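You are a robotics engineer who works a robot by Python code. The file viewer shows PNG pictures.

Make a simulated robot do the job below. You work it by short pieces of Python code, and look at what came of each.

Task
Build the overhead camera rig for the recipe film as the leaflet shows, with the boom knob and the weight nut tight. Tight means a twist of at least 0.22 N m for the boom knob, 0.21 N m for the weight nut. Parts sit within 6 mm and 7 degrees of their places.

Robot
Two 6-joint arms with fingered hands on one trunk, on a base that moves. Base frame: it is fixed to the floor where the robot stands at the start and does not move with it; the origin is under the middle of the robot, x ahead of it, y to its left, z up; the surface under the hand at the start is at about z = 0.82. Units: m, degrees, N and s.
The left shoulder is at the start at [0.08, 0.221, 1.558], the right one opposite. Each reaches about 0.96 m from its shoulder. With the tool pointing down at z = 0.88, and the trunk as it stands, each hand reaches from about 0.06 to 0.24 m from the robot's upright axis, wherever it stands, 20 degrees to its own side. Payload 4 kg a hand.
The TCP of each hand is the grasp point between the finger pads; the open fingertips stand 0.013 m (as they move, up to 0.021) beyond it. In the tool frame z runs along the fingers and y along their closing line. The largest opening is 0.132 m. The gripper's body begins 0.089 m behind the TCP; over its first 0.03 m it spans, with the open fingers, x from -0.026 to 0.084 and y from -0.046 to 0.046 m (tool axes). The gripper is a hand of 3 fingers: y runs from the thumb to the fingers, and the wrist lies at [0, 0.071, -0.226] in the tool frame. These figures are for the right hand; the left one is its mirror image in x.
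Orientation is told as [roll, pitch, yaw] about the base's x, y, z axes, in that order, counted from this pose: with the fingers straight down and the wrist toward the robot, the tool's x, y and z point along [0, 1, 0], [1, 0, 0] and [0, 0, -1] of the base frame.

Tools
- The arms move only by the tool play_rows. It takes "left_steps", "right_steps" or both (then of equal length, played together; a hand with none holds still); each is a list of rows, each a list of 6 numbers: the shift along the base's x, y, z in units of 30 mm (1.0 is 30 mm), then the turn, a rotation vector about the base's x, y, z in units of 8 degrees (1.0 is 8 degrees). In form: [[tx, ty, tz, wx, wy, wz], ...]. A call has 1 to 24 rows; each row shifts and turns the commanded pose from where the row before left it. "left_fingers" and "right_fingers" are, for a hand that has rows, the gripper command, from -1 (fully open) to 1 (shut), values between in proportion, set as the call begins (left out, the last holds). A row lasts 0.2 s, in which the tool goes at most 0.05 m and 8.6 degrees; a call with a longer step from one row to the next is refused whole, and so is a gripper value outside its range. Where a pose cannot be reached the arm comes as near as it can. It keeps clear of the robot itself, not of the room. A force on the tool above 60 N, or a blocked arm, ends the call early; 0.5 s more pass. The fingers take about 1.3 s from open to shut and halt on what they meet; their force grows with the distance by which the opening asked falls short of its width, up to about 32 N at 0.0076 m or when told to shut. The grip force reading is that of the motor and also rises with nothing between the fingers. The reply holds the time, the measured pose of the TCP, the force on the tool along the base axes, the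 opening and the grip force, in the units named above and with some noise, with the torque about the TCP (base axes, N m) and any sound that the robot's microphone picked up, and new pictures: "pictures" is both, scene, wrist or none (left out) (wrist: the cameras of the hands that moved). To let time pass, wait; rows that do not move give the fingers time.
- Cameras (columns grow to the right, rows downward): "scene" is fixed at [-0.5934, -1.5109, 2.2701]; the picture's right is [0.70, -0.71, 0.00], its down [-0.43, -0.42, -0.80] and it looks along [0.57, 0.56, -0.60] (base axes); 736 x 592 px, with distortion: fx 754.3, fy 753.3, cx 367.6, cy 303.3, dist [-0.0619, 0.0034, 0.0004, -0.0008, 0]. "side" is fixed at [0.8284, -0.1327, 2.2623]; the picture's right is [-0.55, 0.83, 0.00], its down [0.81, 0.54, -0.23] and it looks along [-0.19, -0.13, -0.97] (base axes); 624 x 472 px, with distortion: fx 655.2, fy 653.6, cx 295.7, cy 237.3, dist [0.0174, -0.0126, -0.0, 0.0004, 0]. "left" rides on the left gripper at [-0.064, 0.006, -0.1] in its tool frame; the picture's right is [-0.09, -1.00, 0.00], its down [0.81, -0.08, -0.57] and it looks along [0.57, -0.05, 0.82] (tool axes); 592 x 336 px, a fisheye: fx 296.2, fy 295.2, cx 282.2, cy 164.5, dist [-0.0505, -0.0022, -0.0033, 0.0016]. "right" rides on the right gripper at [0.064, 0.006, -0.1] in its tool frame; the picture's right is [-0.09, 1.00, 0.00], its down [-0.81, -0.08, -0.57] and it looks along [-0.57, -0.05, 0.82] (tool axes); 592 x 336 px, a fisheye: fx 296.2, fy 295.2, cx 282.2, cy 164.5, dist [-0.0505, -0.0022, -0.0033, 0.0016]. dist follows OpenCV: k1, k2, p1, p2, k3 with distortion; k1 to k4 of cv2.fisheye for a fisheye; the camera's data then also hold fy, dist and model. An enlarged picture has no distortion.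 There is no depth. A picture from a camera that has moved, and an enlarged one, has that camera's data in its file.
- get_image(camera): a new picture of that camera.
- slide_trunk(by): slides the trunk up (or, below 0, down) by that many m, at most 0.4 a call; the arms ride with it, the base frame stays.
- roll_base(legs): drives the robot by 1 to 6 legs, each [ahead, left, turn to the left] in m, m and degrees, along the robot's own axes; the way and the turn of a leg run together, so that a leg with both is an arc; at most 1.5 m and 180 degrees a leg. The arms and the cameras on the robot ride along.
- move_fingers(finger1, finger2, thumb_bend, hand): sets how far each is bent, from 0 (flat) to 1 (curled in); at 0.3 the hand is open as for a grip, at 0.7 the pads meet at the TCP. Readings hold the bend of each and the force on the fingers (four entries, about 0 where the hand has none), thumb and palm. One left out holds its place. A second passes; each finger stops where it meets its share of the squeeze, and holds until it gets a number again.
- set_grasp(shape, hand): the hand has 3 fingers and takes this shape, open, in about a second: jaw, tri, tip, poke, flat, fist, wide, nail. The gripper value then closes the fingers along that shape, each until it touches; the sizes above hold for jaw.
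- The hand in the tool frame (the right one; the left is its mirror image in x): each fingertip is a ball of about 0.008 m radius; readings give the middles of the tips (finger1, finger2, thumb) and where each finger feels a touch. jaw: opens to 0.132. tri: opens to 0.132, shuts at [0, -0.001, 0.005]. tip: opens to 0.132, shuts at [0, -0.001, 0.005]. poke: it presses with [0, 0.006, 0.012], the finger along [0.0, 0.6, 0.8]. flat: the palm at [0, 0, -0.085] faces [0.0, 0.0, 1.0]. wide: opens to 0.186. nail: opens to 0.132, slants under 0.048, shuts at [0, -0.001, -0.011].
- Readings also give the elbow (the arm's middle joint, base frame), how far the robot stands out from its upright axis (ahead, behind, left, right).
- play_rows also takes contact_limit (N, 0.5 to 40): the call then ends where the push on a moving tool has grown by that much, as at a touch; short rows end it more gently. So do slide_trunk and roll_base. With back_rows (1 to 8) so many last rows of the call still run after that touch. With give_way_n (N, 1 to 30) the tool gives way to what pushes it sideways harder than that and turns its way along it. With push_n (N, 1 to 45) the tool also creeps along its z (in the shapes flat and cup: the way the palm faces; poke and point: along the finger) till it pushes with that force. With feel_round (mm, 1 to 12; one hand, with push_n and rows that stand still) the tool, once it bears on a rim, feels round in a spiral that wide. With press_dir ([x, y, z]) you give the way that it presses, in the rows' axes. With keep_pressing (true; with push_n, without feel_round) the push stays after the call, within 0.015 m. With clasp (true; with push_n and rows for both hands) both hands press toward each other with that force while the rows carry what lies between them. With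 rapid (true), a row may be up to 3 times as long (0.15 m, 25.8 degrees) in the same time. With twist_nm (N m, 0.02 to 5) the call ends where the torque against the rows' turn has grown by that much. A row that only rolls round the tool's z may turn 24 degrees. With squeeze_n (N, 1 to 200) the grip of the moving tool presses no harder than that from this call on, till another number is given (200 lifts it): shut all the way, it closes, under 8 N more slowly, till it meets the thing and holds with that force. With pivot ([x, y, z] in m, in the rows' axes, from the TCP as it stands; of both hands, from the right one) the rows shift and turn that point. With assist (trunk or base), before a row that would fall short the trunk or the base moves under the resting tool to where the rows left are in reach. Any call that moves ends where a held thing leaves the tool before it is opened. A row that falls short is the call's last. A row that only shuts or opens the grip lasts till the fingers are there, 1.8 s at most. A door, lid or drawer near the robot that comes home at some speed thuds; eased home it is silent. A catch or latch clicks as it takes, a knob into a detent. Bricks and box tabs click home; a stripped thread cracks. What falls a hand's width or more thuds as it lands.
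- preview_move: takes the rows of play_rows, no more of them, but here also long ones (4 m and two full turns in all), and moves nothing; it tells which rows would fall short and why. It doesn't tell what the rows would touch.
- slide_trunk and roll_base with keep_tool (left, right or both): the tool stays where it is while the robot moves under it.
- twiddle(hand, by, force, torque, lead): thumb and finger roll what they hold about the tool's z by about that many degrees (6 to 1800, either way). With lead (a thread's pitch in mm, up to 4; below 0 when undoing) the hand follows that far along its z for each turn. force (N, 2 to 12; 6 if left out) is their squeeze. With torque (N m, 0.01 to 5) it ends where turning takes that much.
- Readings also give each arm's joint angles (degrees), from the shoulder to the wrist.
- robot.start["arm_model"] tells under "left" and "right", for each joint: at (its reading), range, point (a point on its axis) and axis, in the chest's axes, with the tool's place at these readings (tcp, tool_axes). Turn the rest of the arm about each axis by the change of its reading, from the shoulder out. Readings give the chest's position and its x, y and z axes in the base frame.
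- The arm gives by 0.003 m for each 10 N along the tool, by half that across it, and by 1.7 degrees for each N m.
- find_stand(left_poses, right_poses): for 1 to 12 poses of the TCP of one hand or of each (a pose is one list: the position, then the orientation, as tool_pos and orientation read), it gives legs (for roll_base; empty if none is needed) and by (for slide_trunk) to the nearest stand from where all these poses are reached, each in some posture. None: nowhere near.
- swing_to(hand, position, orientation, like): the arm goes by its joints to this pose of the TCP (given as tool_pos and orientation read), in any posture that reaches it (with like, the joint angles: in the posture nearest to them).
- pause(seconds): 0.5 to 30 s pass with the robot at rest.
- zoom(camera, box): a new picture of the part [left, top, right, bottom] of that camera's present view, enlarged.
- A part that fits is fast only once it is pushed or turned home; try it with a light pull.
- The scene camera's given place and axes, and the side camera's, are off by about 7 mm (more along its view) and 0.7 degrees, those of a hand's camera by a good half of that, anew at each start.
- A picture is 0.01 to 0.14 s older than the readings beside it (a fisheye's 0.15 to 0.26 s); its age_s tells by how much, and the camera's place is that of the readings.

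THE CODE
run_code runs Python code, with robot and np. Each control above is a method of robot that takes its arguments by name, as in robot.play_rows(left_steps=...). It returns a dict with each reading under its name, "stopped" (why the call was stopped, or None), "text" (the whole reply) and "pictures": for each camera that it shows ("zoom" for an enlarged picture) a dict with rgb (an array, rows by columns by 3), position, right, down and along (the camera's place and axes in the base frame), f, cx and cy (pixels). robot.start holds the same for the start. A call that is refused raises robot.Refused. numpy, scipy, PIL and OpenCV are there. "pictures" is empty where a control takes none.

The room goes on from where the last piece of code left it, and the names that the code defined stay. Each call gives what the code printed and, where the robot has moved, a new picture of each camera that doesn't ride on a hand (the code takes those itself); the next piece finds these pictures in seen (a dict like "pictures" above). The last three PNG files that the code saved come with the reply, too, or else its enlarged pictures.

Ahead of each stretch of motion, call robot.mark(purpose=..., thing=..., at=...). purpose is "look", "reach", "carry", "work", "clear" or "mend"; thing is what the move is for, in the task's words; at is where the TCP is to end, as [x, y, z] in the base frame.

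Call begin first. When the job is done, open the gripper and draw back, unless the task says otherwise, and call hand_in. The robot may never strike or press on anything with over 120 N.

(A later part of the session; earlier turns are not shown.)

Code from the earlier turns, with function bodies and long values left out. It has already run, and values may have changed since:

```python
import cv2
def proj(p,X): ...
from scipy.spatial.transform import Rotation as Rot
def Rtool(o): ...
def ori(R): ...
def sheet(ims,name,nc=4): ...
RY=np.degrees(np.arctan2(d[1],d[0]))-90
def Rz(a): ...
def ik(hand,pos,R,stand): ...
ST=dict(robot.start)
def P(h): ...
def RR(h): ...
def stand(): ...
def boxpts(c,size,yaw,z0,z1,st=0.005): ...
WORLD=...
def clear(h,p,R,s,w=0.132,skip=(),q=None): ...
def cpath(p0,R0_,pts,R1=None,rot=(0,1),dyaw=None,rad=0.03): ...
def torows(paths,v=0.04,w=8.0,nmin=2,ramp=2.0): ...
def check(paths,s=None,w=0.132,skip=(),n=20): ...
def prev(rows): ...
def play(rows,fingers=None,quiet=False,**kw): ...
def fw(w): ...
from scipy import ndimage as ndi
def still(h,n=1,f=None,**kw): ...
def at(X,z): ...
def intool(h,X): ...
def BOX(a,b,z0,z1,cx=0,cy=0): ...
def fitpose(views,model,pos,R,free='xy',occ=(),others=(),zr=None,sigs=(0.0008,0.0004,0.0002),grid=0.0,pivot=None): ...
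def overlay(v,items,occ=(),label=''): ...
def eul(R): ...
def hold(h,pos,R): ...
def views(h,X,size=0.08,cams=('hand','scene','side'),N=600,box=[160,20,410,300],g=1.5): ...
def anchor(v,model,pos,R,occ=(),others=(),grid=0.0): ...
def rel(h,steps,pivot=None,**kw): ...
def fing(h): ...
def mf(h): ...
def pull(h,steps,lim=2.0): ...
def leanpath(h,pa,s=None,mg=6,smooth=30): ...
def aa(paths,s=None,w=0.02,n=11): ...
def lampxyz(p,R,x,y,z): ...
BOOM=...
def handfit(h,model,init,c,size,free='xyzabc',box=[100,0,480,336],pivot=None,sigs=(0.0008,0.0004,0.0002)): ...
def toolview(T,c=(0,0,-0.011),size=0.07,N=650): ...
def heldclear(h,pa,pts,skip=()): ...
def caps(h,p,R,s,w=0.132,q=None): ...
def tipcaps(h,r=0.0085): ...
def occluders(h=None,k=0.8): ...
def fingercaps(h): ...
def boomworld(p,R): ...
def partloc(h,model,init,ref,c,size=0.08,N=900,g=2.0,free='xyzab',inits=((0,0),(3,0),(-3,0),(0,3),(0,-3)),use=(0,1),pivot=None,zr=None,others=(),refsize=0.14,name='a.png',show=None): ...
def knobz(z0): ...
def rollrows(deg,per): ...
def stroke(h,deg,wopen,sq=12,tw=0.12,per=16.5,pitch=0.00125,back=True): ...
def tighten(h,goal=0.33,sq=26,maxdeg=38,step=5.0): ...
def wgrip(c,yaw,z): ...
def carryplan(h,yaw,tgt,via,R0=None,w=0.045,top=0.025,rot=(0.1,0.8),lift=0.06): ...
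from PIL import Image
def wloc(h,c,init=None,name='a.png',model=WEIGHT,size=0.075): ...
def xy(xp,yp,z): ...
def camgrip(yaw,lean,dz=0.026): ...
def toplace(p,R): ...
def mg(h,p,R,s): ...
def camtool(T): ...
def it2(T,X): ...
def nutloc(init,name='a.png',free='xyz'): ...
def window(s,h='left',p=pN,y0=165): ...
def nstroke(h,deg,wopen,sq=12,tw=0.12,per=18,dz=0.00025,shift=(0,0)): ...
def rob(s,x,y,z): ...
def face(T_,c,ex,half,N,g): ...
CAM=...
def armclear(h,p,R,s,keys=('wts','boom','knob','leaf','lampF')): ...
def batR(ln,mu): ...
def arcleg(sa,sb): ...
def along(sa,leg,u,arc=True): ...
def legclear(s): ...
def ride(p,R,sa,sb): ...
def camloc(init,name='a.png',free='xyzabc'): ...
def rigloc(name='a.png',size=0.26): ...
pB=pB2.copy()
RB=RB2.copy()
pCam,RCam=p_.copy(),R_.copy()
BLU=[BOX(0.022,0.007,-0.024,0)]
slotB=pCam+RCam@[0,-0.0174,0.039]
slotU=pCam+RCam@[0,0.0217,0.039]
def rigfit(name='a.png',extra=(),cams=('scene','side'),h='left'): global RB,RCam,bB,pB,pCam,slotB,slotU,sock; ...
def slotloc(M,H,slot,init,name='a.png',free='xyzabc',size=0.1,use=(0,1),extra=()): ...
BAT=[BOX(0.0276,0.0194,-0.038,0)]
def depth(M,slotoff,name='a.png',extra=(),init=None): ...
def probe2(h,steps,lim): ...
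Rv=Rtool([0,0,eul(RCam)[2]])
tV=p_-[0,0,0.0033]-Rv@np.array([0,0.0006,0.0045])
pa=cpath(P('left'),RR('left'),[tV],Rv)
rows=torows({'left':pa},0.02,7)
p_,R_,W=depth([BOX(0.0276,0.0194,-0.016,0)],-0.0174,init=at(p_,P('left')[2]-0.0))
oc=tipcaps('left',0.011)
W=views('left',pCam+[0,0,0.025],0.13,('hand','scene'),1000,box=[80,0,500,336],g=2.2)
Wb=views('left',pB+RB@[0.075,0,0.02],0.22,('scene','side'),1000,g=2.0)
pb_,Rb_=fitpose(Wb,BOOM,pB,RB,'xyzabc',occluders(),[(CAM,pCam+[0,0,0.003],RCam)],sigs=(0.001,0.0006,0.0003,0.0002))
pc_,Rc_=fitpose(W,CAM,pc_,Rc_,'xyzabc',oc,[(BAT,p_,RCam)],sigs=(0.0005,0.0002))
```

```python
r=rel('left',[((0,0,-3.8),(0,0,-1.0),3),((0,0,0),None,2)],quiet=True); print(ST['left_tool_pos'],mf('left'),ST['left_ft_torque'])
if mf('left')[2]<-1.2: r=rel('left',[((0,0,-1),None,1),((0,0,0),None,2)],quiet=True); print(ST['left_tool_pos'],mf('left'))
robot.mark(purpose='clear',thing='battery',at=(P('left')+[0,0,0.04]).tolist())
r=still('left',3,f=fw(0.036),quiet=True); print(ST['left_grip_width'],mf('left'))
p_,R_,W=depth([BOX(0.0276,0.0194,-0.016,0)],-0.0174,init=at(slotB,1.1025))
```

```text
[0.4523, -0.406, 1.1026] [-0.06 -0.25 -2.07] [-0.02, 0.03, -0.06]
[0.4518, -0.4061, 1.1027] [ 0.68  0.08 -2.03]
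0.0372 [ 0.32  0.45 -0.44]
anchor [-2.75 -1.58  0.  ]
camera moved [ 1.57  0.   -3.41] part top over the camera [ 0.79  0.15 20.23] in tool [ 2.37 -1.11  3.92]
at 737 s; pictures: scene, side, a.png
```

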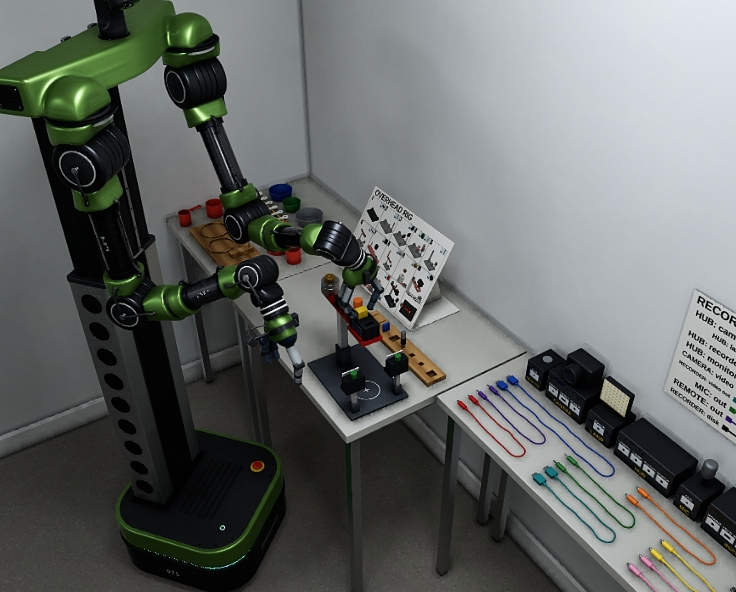

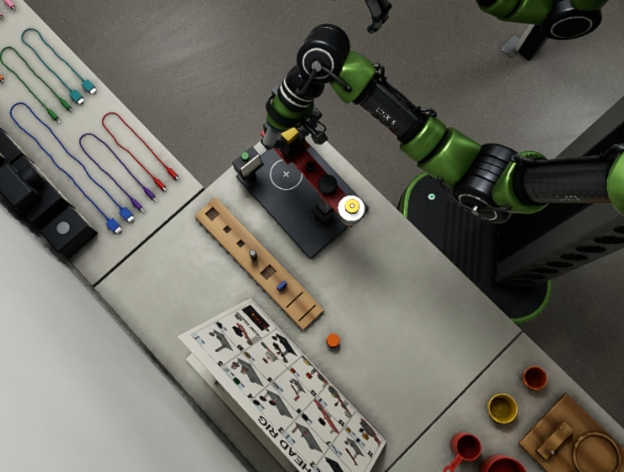

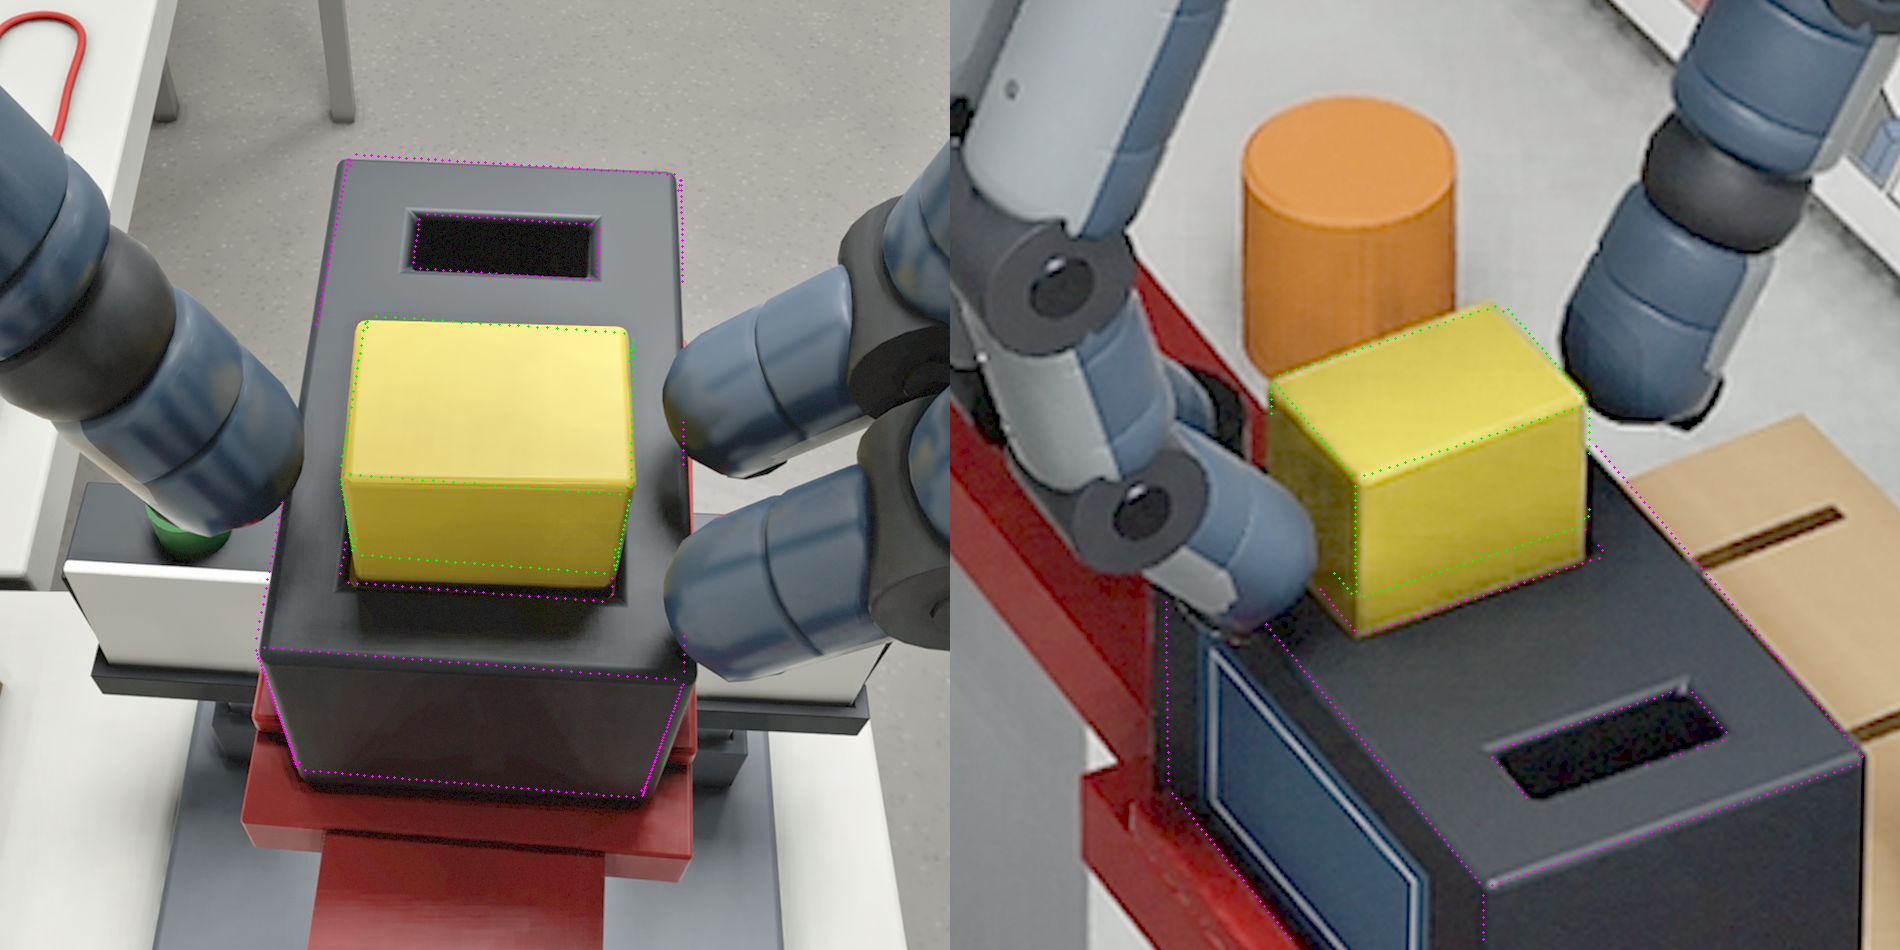

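```python
s=stand(); pblu=np.array([0.6694,-0.2853,0.8585]); Ru=Rtool([0,0,77.8]); gU=pblu-[0,0,0.0035]-Ru@np.array([0,0,0.0045])
WORLD['bat']=boxpts(slotB[:2],(0.028,0.02),164,1.08,1.103,0.004)
def timed(base,Rfun,ub,sb,uy,yy,sig=6):
    Ps=np.array([x[0] for x in base]); u=np.linspace(0,1,201); ext=lambda a:np.r_[2*a[0]-a[30:0:-1],a,2*a[-1]-a[-2:-32:-1]]
    su=ndi.gaussian_filter1d(ext(np.interp(u,ub,sb)),sig)[30:-30]; yw=ndi.gaussian_filter1d(ext(np.interp(u,uy,yy)),sig/2)[30:-30]
    return [(np.array([np.interp(s_*200,np.arange(201),Ps[:,k]) for k in range(3)]),Rfun(y,t)) for s_,y,t in zip(su,yw,u)]
p0=P('left'); R0=RR('left'); dyaw=(77.8-ori(R0)[2])%360; print(dyaw)
va=np.array([0.60,-0.42,1.12]); vb=np.array([0.68,-0.39,0.97]); hov=gU+[0,0,0.028]
base=cpath(p0,R0,[p0+[0,0,0.045],va,vb,gU+[0,-0.005,0.075],hov],R0,rad=[0.02,0.08,0.05,0.03])
Ps=np.array([x[0] for x in base]); ia=np.argmin(np.linalg.norm(Ps-va,axis=1)); ib=np.argmin(np.linalg.norm(Ps-vb,axis=1)); print(ia,ib)
wres=Rot.from_matrix(Rz(-dyaw)@Ru@R0.T).as_rotvec()
pa=timed(base,lambda y,t:Rz(y)@Rot.from_rotvec(wres*t).as_matrix()@R0,[0,0.07,0.22,0.42,0.85,1],[0,0.07,ia/200,ib/200,0.89,1],[0,0.06,0.93,1],[0,0,dyaw,dyaw])
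paU=leanpath('left',pa,mg=5); check({'left':paU},w=0.03,n=50); print([clear('left',*paU[i],s,0.03) for i in range(0,201,8)]); aa({'left':paU})
rows=torows({'left':paU},0.04,8.3); prev(rows)
```

```text
274.9
75 141
lean max 12.4
left clear (-0.0, 'tip', 'bat', 0) margin -9.3 Dmax 0.74 zmin 0.888 maxjump 55.0 end [ 16.  12.  64.  38. -58. 110.]
arm-arm 0.09
[(-0.0, 'tip', 'bat'), (0.009, 'tip', 'bat'), (0.028, 'tip', 'bat'), (0.022, 'tip', 'bat'), (0.041, 'tip', 'bat'), (0.066, 'tip', 'cam'), (0.087, 'tip', 'cam'), (0.099, 'cam', 'bat'), (0.09, 'cam', 'cam'), (0.088, 'cam', 'cam'), (0.089, 'tip', 'mic'), (0.074, 'tip', 'mic'), (0.069, 'tip', 'mic'), (0.065, 'tip', 'mic'), (0.062, 'tip', 'mic'), (0.06, 'tip', 'mic'), (0.058, 'tip', 'mic'), (0.056, 'tip', 'mic'), (0.055, 'tip', 'mic'), (0.054, 'tip', 'mic'), (0.054, 'tip', 'mic'), (0.053, 'tip', 'mic'), (0.052, 'tip', 'mic'), (0.044, 'tip', 'blue'), (0.032, 'tip', 'blue'), (0.02, 'tip', 'blue')]
aa [np.float64(0.09), np.float64(0.116), np.float64(0.205), np.float64(0.255), np.float64(0.286), np.float64(0.432), np.float64(0.463), np.float64(0.322), np.float64(0.322), np.float64(0.322), np.float64(0.322)]
37 rows; left hand would fall short: row 9, 10, 11, 12 (row 9: the arm is stretched; short by 0.011 m and 12.0 degrees; another posture of the arm reaches the last pose; with assist the robot looks for a place from which the rows are in reach)
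left fingertips at the last pose, as now bent (base frame): [[0.686, -0.264, 0.881], [0.663, -0.259, 0.881], [0.663, -0.313, 0.882]]
at 737 s; pictures: scene, side
```

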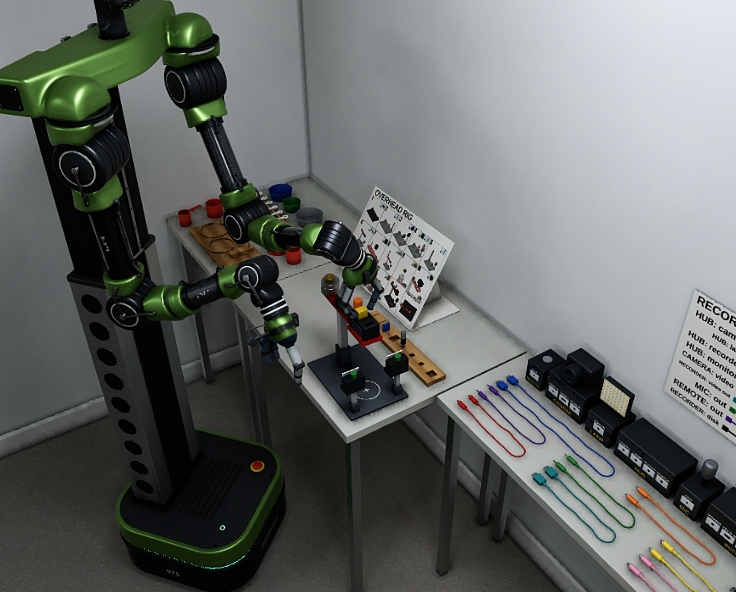

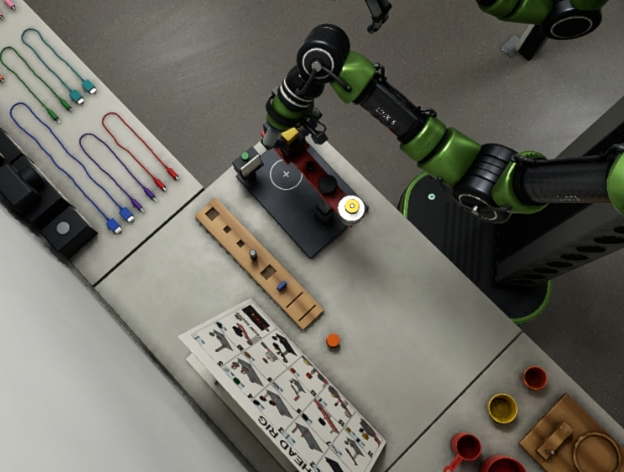

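```python
for va,vb in(((0.58,-0.385,1.125),(0.66,-0.31,0.975)),((0.58,-0.375,1.13),(0.655,-0.30,0.99)),((0.585,-0.38,1.12),(0.665,-0.325,0.99))):
    va=np.array(va); vb=np.array(vb)
    base=cpath(p0,R0,[p0+[0,0,0.045],va,vb,gU+[0,-0.003,0.07],hov],R0,rad=[0.02,0.08,0.05,0.02])
    Ps=np.array([x[0] for x in base]); ia=np.argmin(np.linalg.norm(Ps-va,axis=1)); ib=np.argmin(np.linalg.norm(Ps-vb,axis=1))
    pa=timed(base,lambda y,t:Rz(y)@Rot.from_rotvec(wres*t).as_matrix()@R0,[0,0.07,0.24,0.46,0.85,1],[0,0.08,ia/200,ib/200,0.89,1],[0,0.06,0.93,1],[0,0,dyaw,dyaw])
    paU=leanpath('left',pa,mg=5); check({'left':paU},w=0.03,n=50); print(min(clear('left',*paU[i],s,0.03) for i in range(24,180,4)))
    rows=torows({'left':paU},0.04,8.3); prev(rows)
    if ia>0 and max(ik('left',*x,s)[2] for x in paU)<0.70: break
```

```text
lean max 25.9
left clear (-0.0, 'tip', 'bat', 0) margin 5.0 Dmax 0.649 zmin 0.888 maxjump 6.0 end [ 16.  12.  64.  38. -58. 110.]
arm-arm 0.09
(0.023, 'tip', 'bat')
37 rows; every row is in reach
left fingertips at the last pose, as now bent (base frame): [[0.686, -0.264, 0.88], [0.663, -0.259, 0.88], [0.663, -0.313, 0.881]]
at 737 s; pictures: scene, side
```

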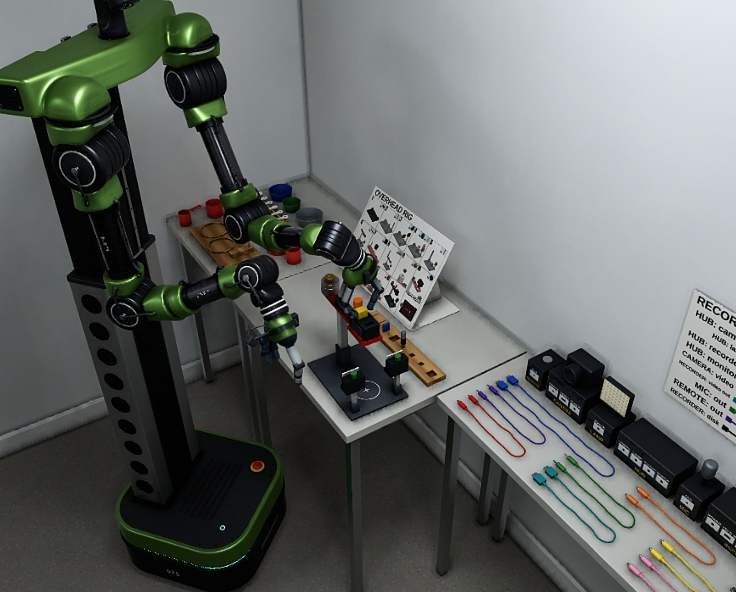

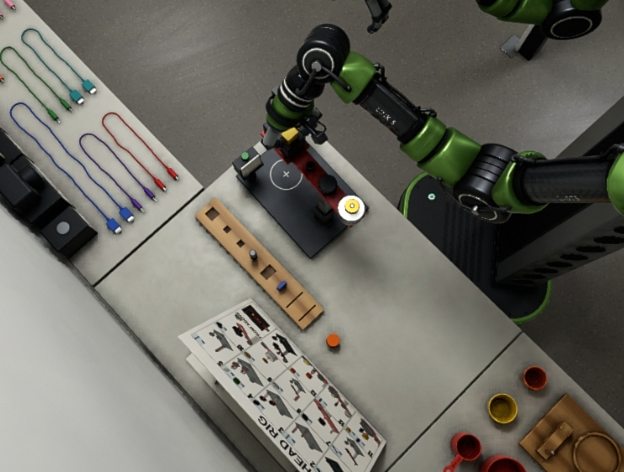

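```python
robot.mark(purpose='reach',thing='blue card',at=gU.tolist())
rr=np.vstack([rows['left'],np.zeros((2,6))])
r=play({'left':rr[:15]},quiet=True); print(r['stopped'])
if not r['stopped']: r=play({'left':rr[15:]},fingers={'left':fw(0.017)})
fing('left')
V=views('left',pblu-[0,0,0.01],0.08,('hand','side'),1000,box=[120,0,480,336])
p2,R2=fitpose(V[:1],BLU,pblu,Rz(RY),'xyc',tipcaps('left',0.011),sigs=(0.0008,0.0004,0.0002),grid=0.004); pt,Rt=camtool(V[0].T); print(p2,eul(R2),(p2-pblu)*1000,pt,P('left'),it2(V[0].T,p2))
Image.fromarray(overlay(V[0],[(BLU,p2,R2)],tipcaps('left'))).save('b.png')
rigfit(extra=[([BOX(0.0276,0.0194,-0.02,0)],slotB+[0,0,0.018],RCam)])
```

```text
None
t 745.8 stopped None
 left [0.6689, -0.2885, 0.8846] [0.3, 0.0, 77.8] F[0.0, -0.6, 0.4] T[0.01, 0.03, 0.0] w 0.0169 g 0.1
 left_mean force: [-0.05, -0.01, -0.4] | right_mean force: [-0.07, 0.36, 0.02] | left joints allow a turn about the tool's z of: [90.0, -40.0]
  tips [[-0.0121, 0.0163, 0.0047], [0.012, 0.0173, 0.0055], [-0.0004, -0.0176, 0.0049]] forces [0.0, 0.0, 0.1, 0.0, 0.1, 0.1] bend [0.65, 0.65, 0.65]
[ 0.66872933 -0.28712618  0.8585    ] [  0.    0.  -11.6] [-0.67067038 -1.82618309  0.        ] [ 0.66846652 -0.28862924  0.88453647] [ 0.6689 -0.2885  0.8846] [-0.08  1.52 26.04]
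boom [ 0.4815 -0.3006  1.0316] [  -0.2    0.4 -106.1] cam [ 0.445  -0.4269  1.0427] [ -0.4  -0.2 165.3] in boom [ 1.315e+02 -1.000e-01  1.190e+01]
at 746 s; pictures: scene, side, b.png, a.png
```

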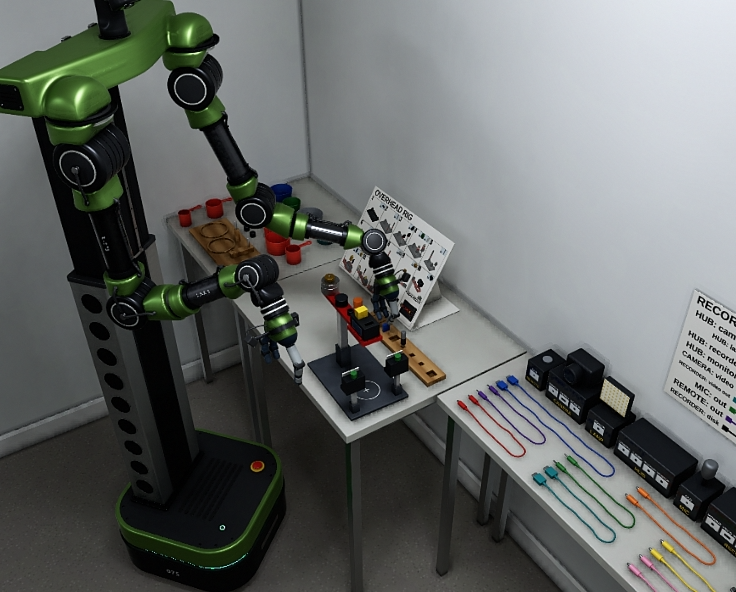

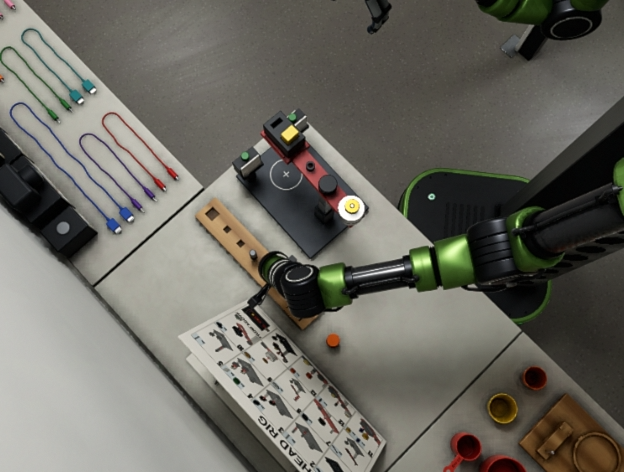

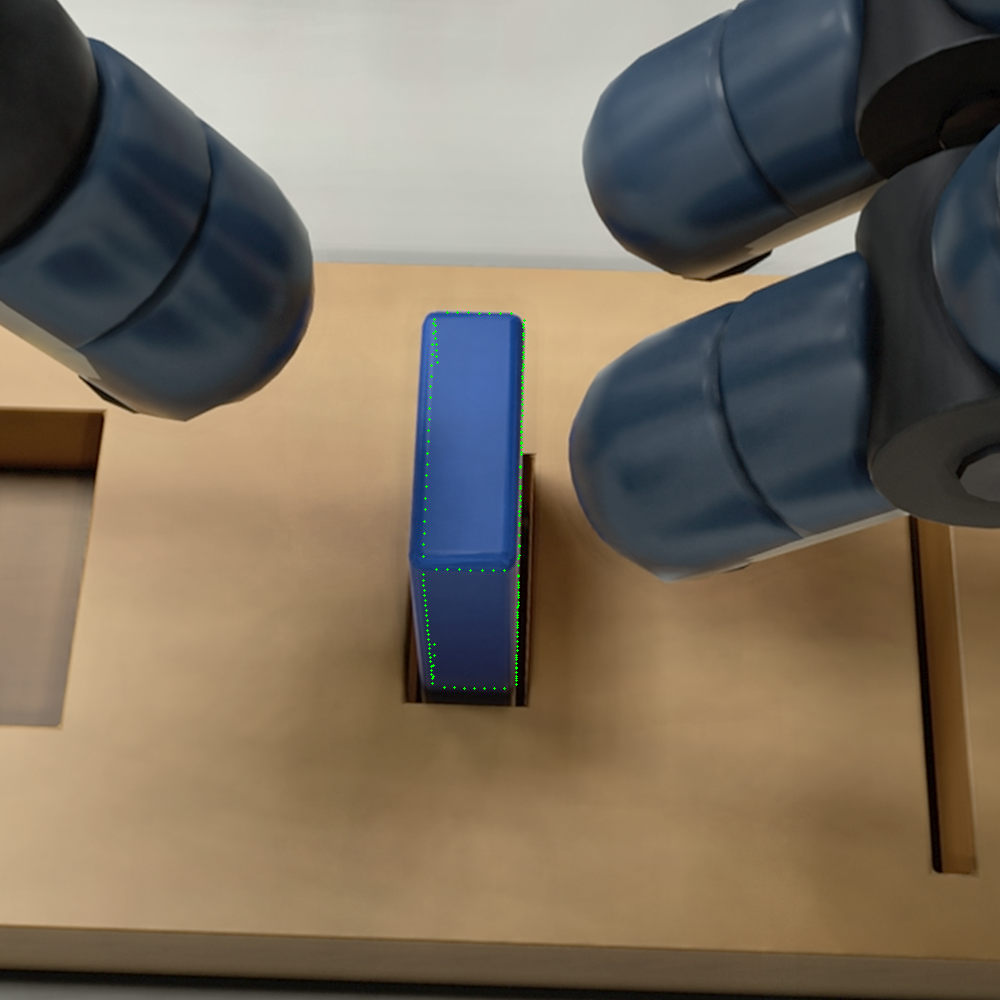

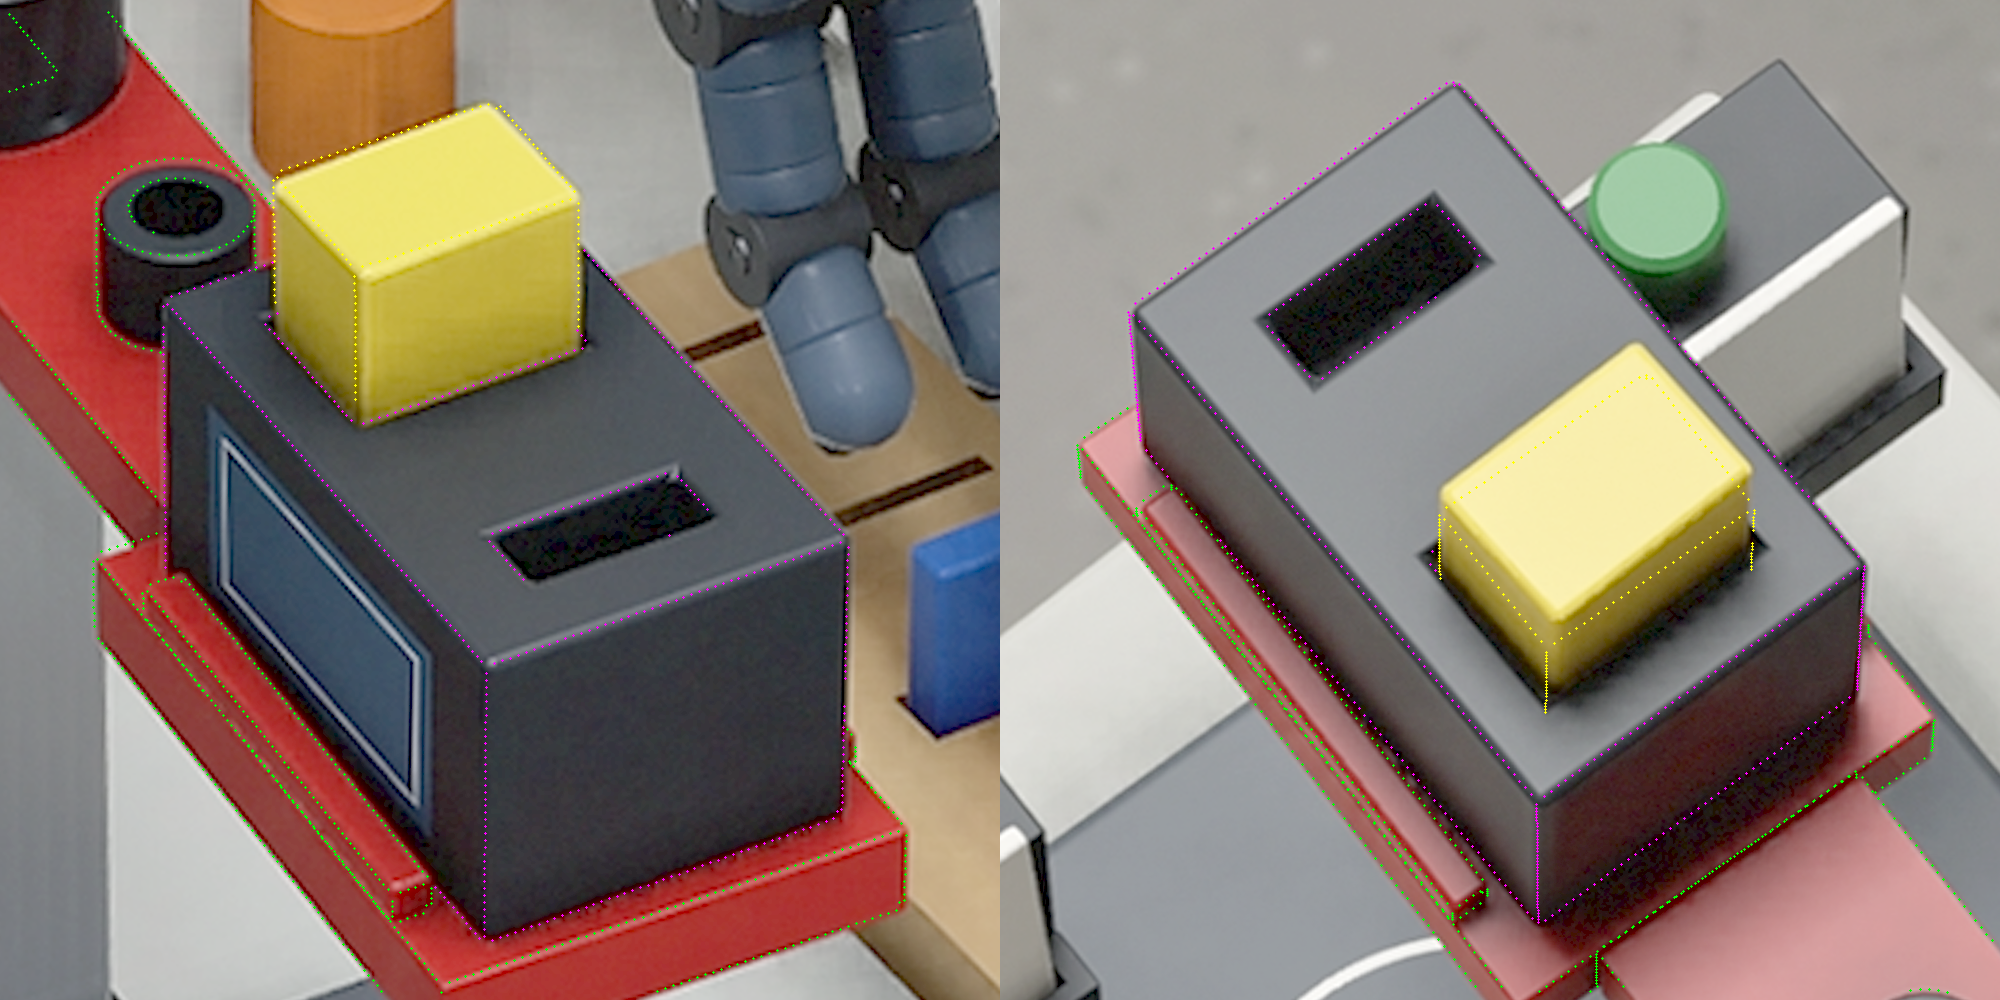

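```python
BLU=[BOX(0.022,0.0077,-0.024,0)]
d=RR('left')@np.array([0,1.1,0])
r=rel('left',[((d[0],d[1],-10),(0,0,0.3),2),((0,0,-13.3),None,2),((0,0,0),None,2)])
V=views('left',pblu-[0,0,0.005],0.07,('hand','scene'),1000,box=[120,0,480,336])
ps,Rs_=fitpose(V[1:],BLU,pblu,Rz(RY),'xy',tipcaps('left',0.011),sigs=(0.0006,0.0003,0.0002)); print(ps)
p2,R2=fitpose(V[:1],BLU,p2,R2,'xyc',tipcaps('left',0.011),sigs=(0.0008,0.0004,0.0002),grid=0.003); print(p2,eul(R2),it2(V[0].T,p2),intool('left',pblu))
im=overlay(V[1],[(BLU,ps,Rs_)],tipcaps('left'))
for t in ST['left_fingertips']:
    X=P('left')+RR('left')@np.array(t); uv=proj(V[1].p,X); cv2.circle(im,tuple(np.round(uv).astype(int).tolist()),int(0.008/0.07*1000),(255,0,0),1)
Image.fromarray(np.hstack([overlay(V[0],[(BLU,p2,R2)],tipcaps('left')),im])).save('a.png')
```

```text
t 747.0 stopped None
 left [0.6704, -0.2856, 0.8614] [0.3, 0.0, 77.8] F[-0.7, 0.5, -0.5] T[-0.03, -0.03, -0.02] w 0.0169 g 0.0
 left_mean force: [-0.58, 0.05, -0.53] | right_mean force: [-0.86, 0.09, 0.5] | left joints allow a turn about the tool's z of: [60.0, -40.0]
[ 0.67080726 -0.2852618   0.8585    ]
[ 0.66909144 -0.2850982   0.8585    ] [  0.   0. -11.] [-0.13  0.57  3.44] [1.03 0.08 2.91]
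at 747 s; pictures: scene, side, a.png
```

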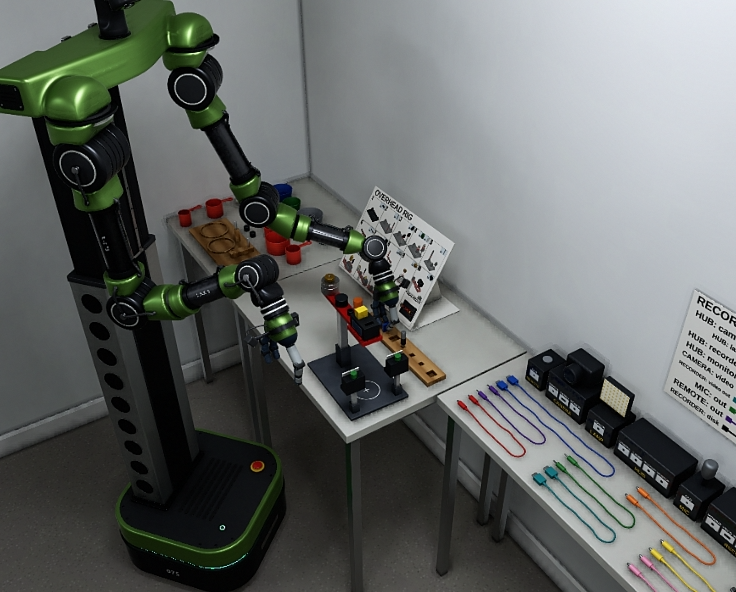

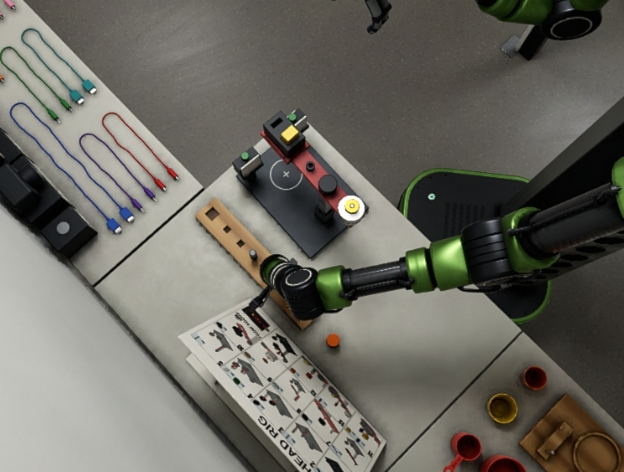

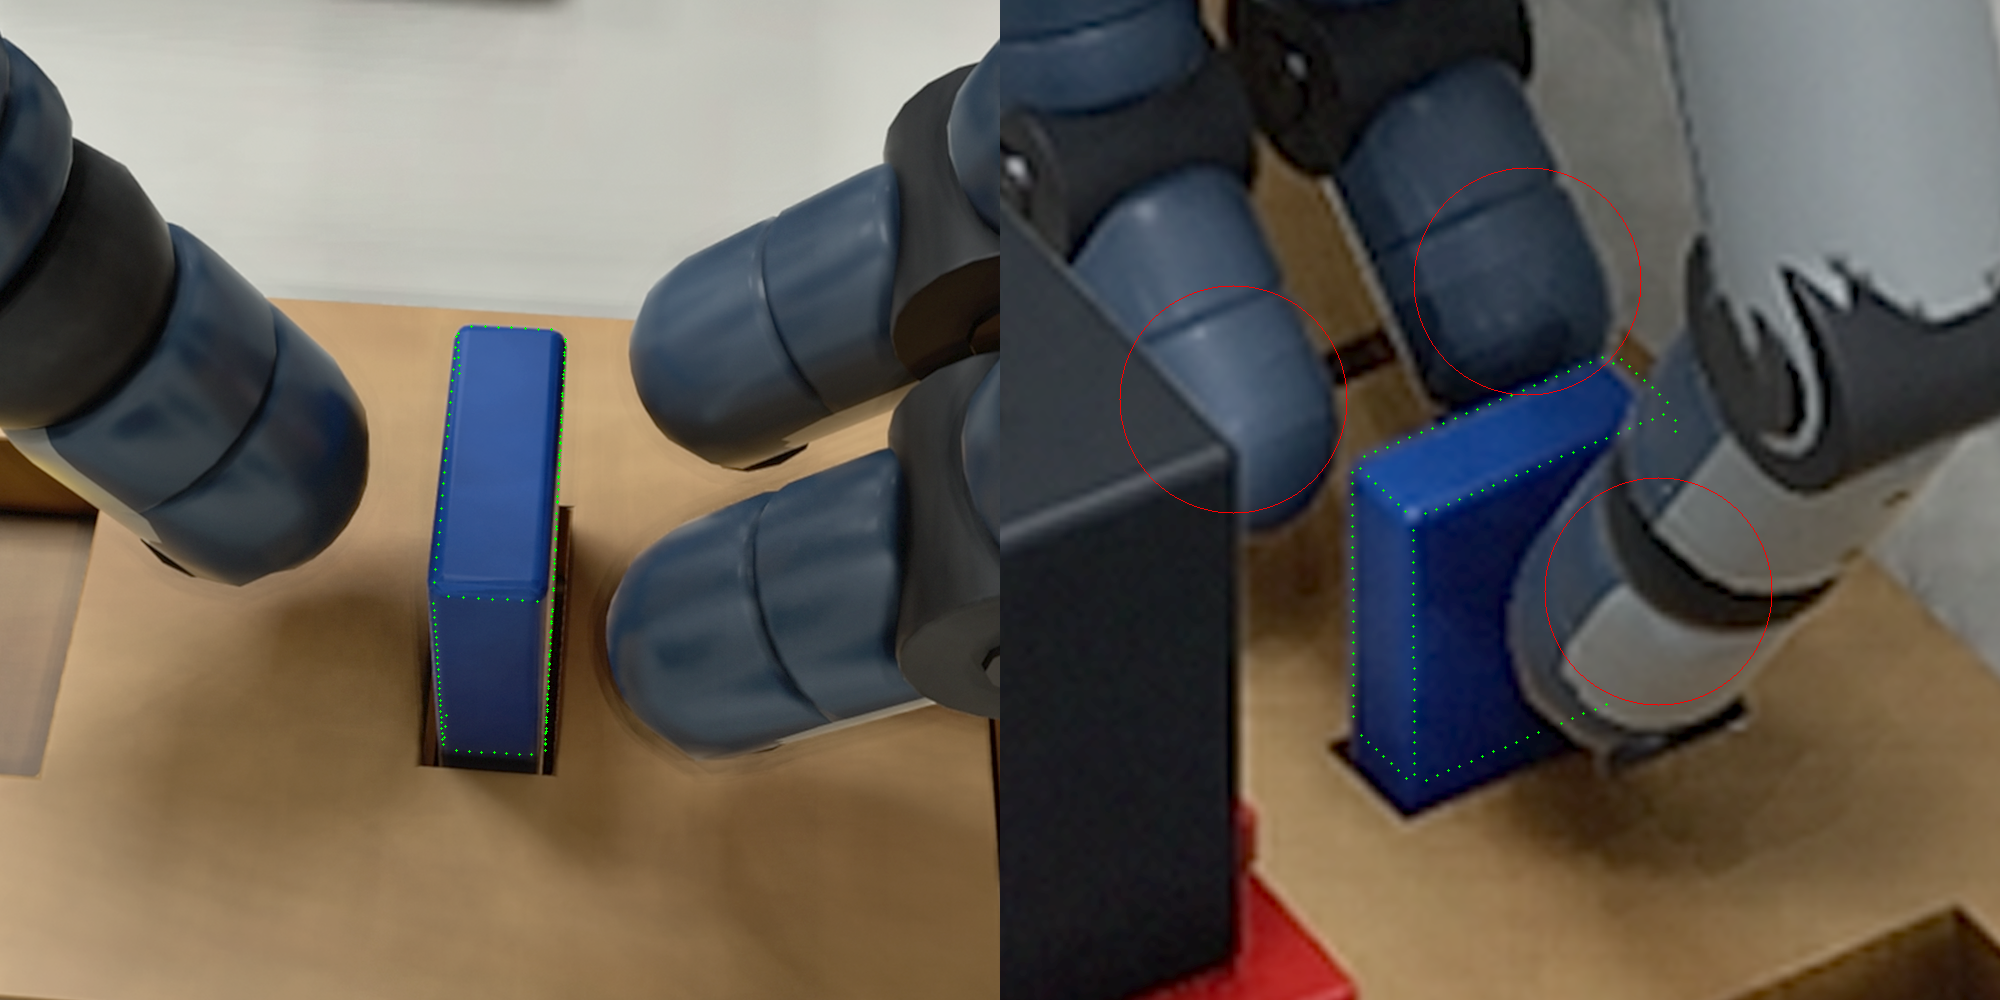

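```python
r=still('left',1,f=1,squeeze_n=14); fing('left')
V=views('left',pblu-[0,0,0.005],0.07,('hand','scene'),1000,box=[120,0,480,336]); oc=tipcaps('left',0.010)
ps,Rs_=fitpose(V[1:],BLU,pblu,Rz(RY),'xy',oc,sigs=(0.0006,0.0003,0.0002)); print(ps)
anchor(V[0],BLU,ps,Rs_,oc,grid=0.003)
p2,R2=fitpose(V,BLU,ps,Rs_,'xyabc',oc,sigs=(0.0005,0.0003,0.0002)); print(p2,eul(R2),intool('left',p2))
sheet([overlay(v,[(BLU,p2,R2)],oc) for v in V],'a.png',2); Tg=V[0].T
hold('left',np.array([0.6697,-0.2853,0.8585]),R2); WORLD.pop('blue',None)
WORLD['cam']=boxpts(pCam[:2],(0.045,0.073),165,1.043,1.082,0.004); WORLD['bat']=boxpts(slotB[:2],(0.028,0.02),165,1.08,1.102,0.003)
BLUPTS=boxpts((0,0),(0.022,0.008),0,-0.038,0,0.008); Rs=RCam@Rz(180)
paL,tU=carryplan('left',0,slotU+[0,0,0.038+0.005],[np.array([0.61,-0.37,1.09]),np.array([0.51,-0.44,1.15])],R0=Rs,w=0.008,top=0.02,lift=0.07)
print(tU,ori(paL[-1][1]),[x[0] for x in heldclear('left',paL,BLUPTS)[::3]]); aa({'left':paL})
```

```text
t 748.3 stopped None
 left [0.6705, -0.2854, 0.8612] [0.3, 0.0, 77.8] F[1.2, 0.4, -1.1] T[0.02, 0.02, 0.02] w 0.0050 g 14.3
 left_mean force: [-0.15, 0.4, 0.35] | left_touch: [[-0.0103, 0.0035, 0.0052], [0.0091, 0.0049, 0.005], [0.0004, -0.0033, 0.0032]] | right_mean force: [-0.11, 0.12, 0.05] | left joints allow a turn about the tool's z of: [60.0, -40.0]
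  tips [[-0.0122, 0.0103, 0.0049], [0.0129, 0.0096, 0.0047], [0.0003, -0.0098, 0.0038]] forces [6.4, 6.7, 0.1, 0.0, 12.7, 0.0] bend [0.69, 0.69, 0.69]
[ 0.67154334 -0.28403689  0.8585    ]
anchor [-3.97 -0.76  0.  ]
[ 0.67163993 -0.28409075  0.8585    ] [ -0.9  -2.1 -14.1] [-0.85  1.52  2.7 ]
[(0.016, 'tip', 'rack'), (0.039, 'tip', 'rack'), (0.058, 'tip', 'mic'), (0.066, 'tip', 'mic'), (0.073, 'tip', 'mic'), (0.083, 'tip', 'mic'), (0.097, 'tip', 'mic'), (0.108, 'fin', 'wts'), (0.105, 'fin', 'wts'), (0.105, 'fin', 'wts'), (0.101, 'tip', 'knob'), (0.095, 'tip', 'knob'), (0.092, 'tip', 'knob'), (0.082, 'tip', 'cam'), (0.069, 'tip', 'cam'), (0.058, 'tip', 'bat'), (0.047, 'tip', 'bat'), (0.039, 'tip', 'bat'), (0.034, 'tip', 'bat'), (0.033, 'tip', 'bat'), (0.017, 'tip', 'bat')]
left clear (0.016, 'tip', 'rack', 0) margin 11.3 Dmax 0.669 zmin 0.861 maxjump 7.0 end [-18.  22.  92.  16. -78. 161.]
arm-arm 0.169
[ 0.44047946 -0.448398    1.1272052 ] [ 2.53228987 -1.33449394 77.23797967] [(0.002, 'rack'), (0.017, 'rack'), (0.045, 'rack'), (0.068, 'mic'), (0.068, 'mic'), (0.076, 'mic'), (0.092, 'mic'), (0.113, 'mic'), (0.114, 'knob'), (0.106, 'boom'), (0.089, 'boom'), (0.075, 'boom'), (0.061, 'cam'), (0.045, 'cam'), (0.03, 'bat'), (0.015, 'bat'), (0.022, 'cam')]
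aa [np.float64(0.322), np.float64(0.322), np.float64(0.322), np.float64(0.322), np.float64(0.322), np.float64(0.32), np.float64(0.306), np.float64(0.28), np.float64(0.246), np.float64(0.203), np.float64(0.169)]
at 748 s; pictures: scene, side, a.png
```

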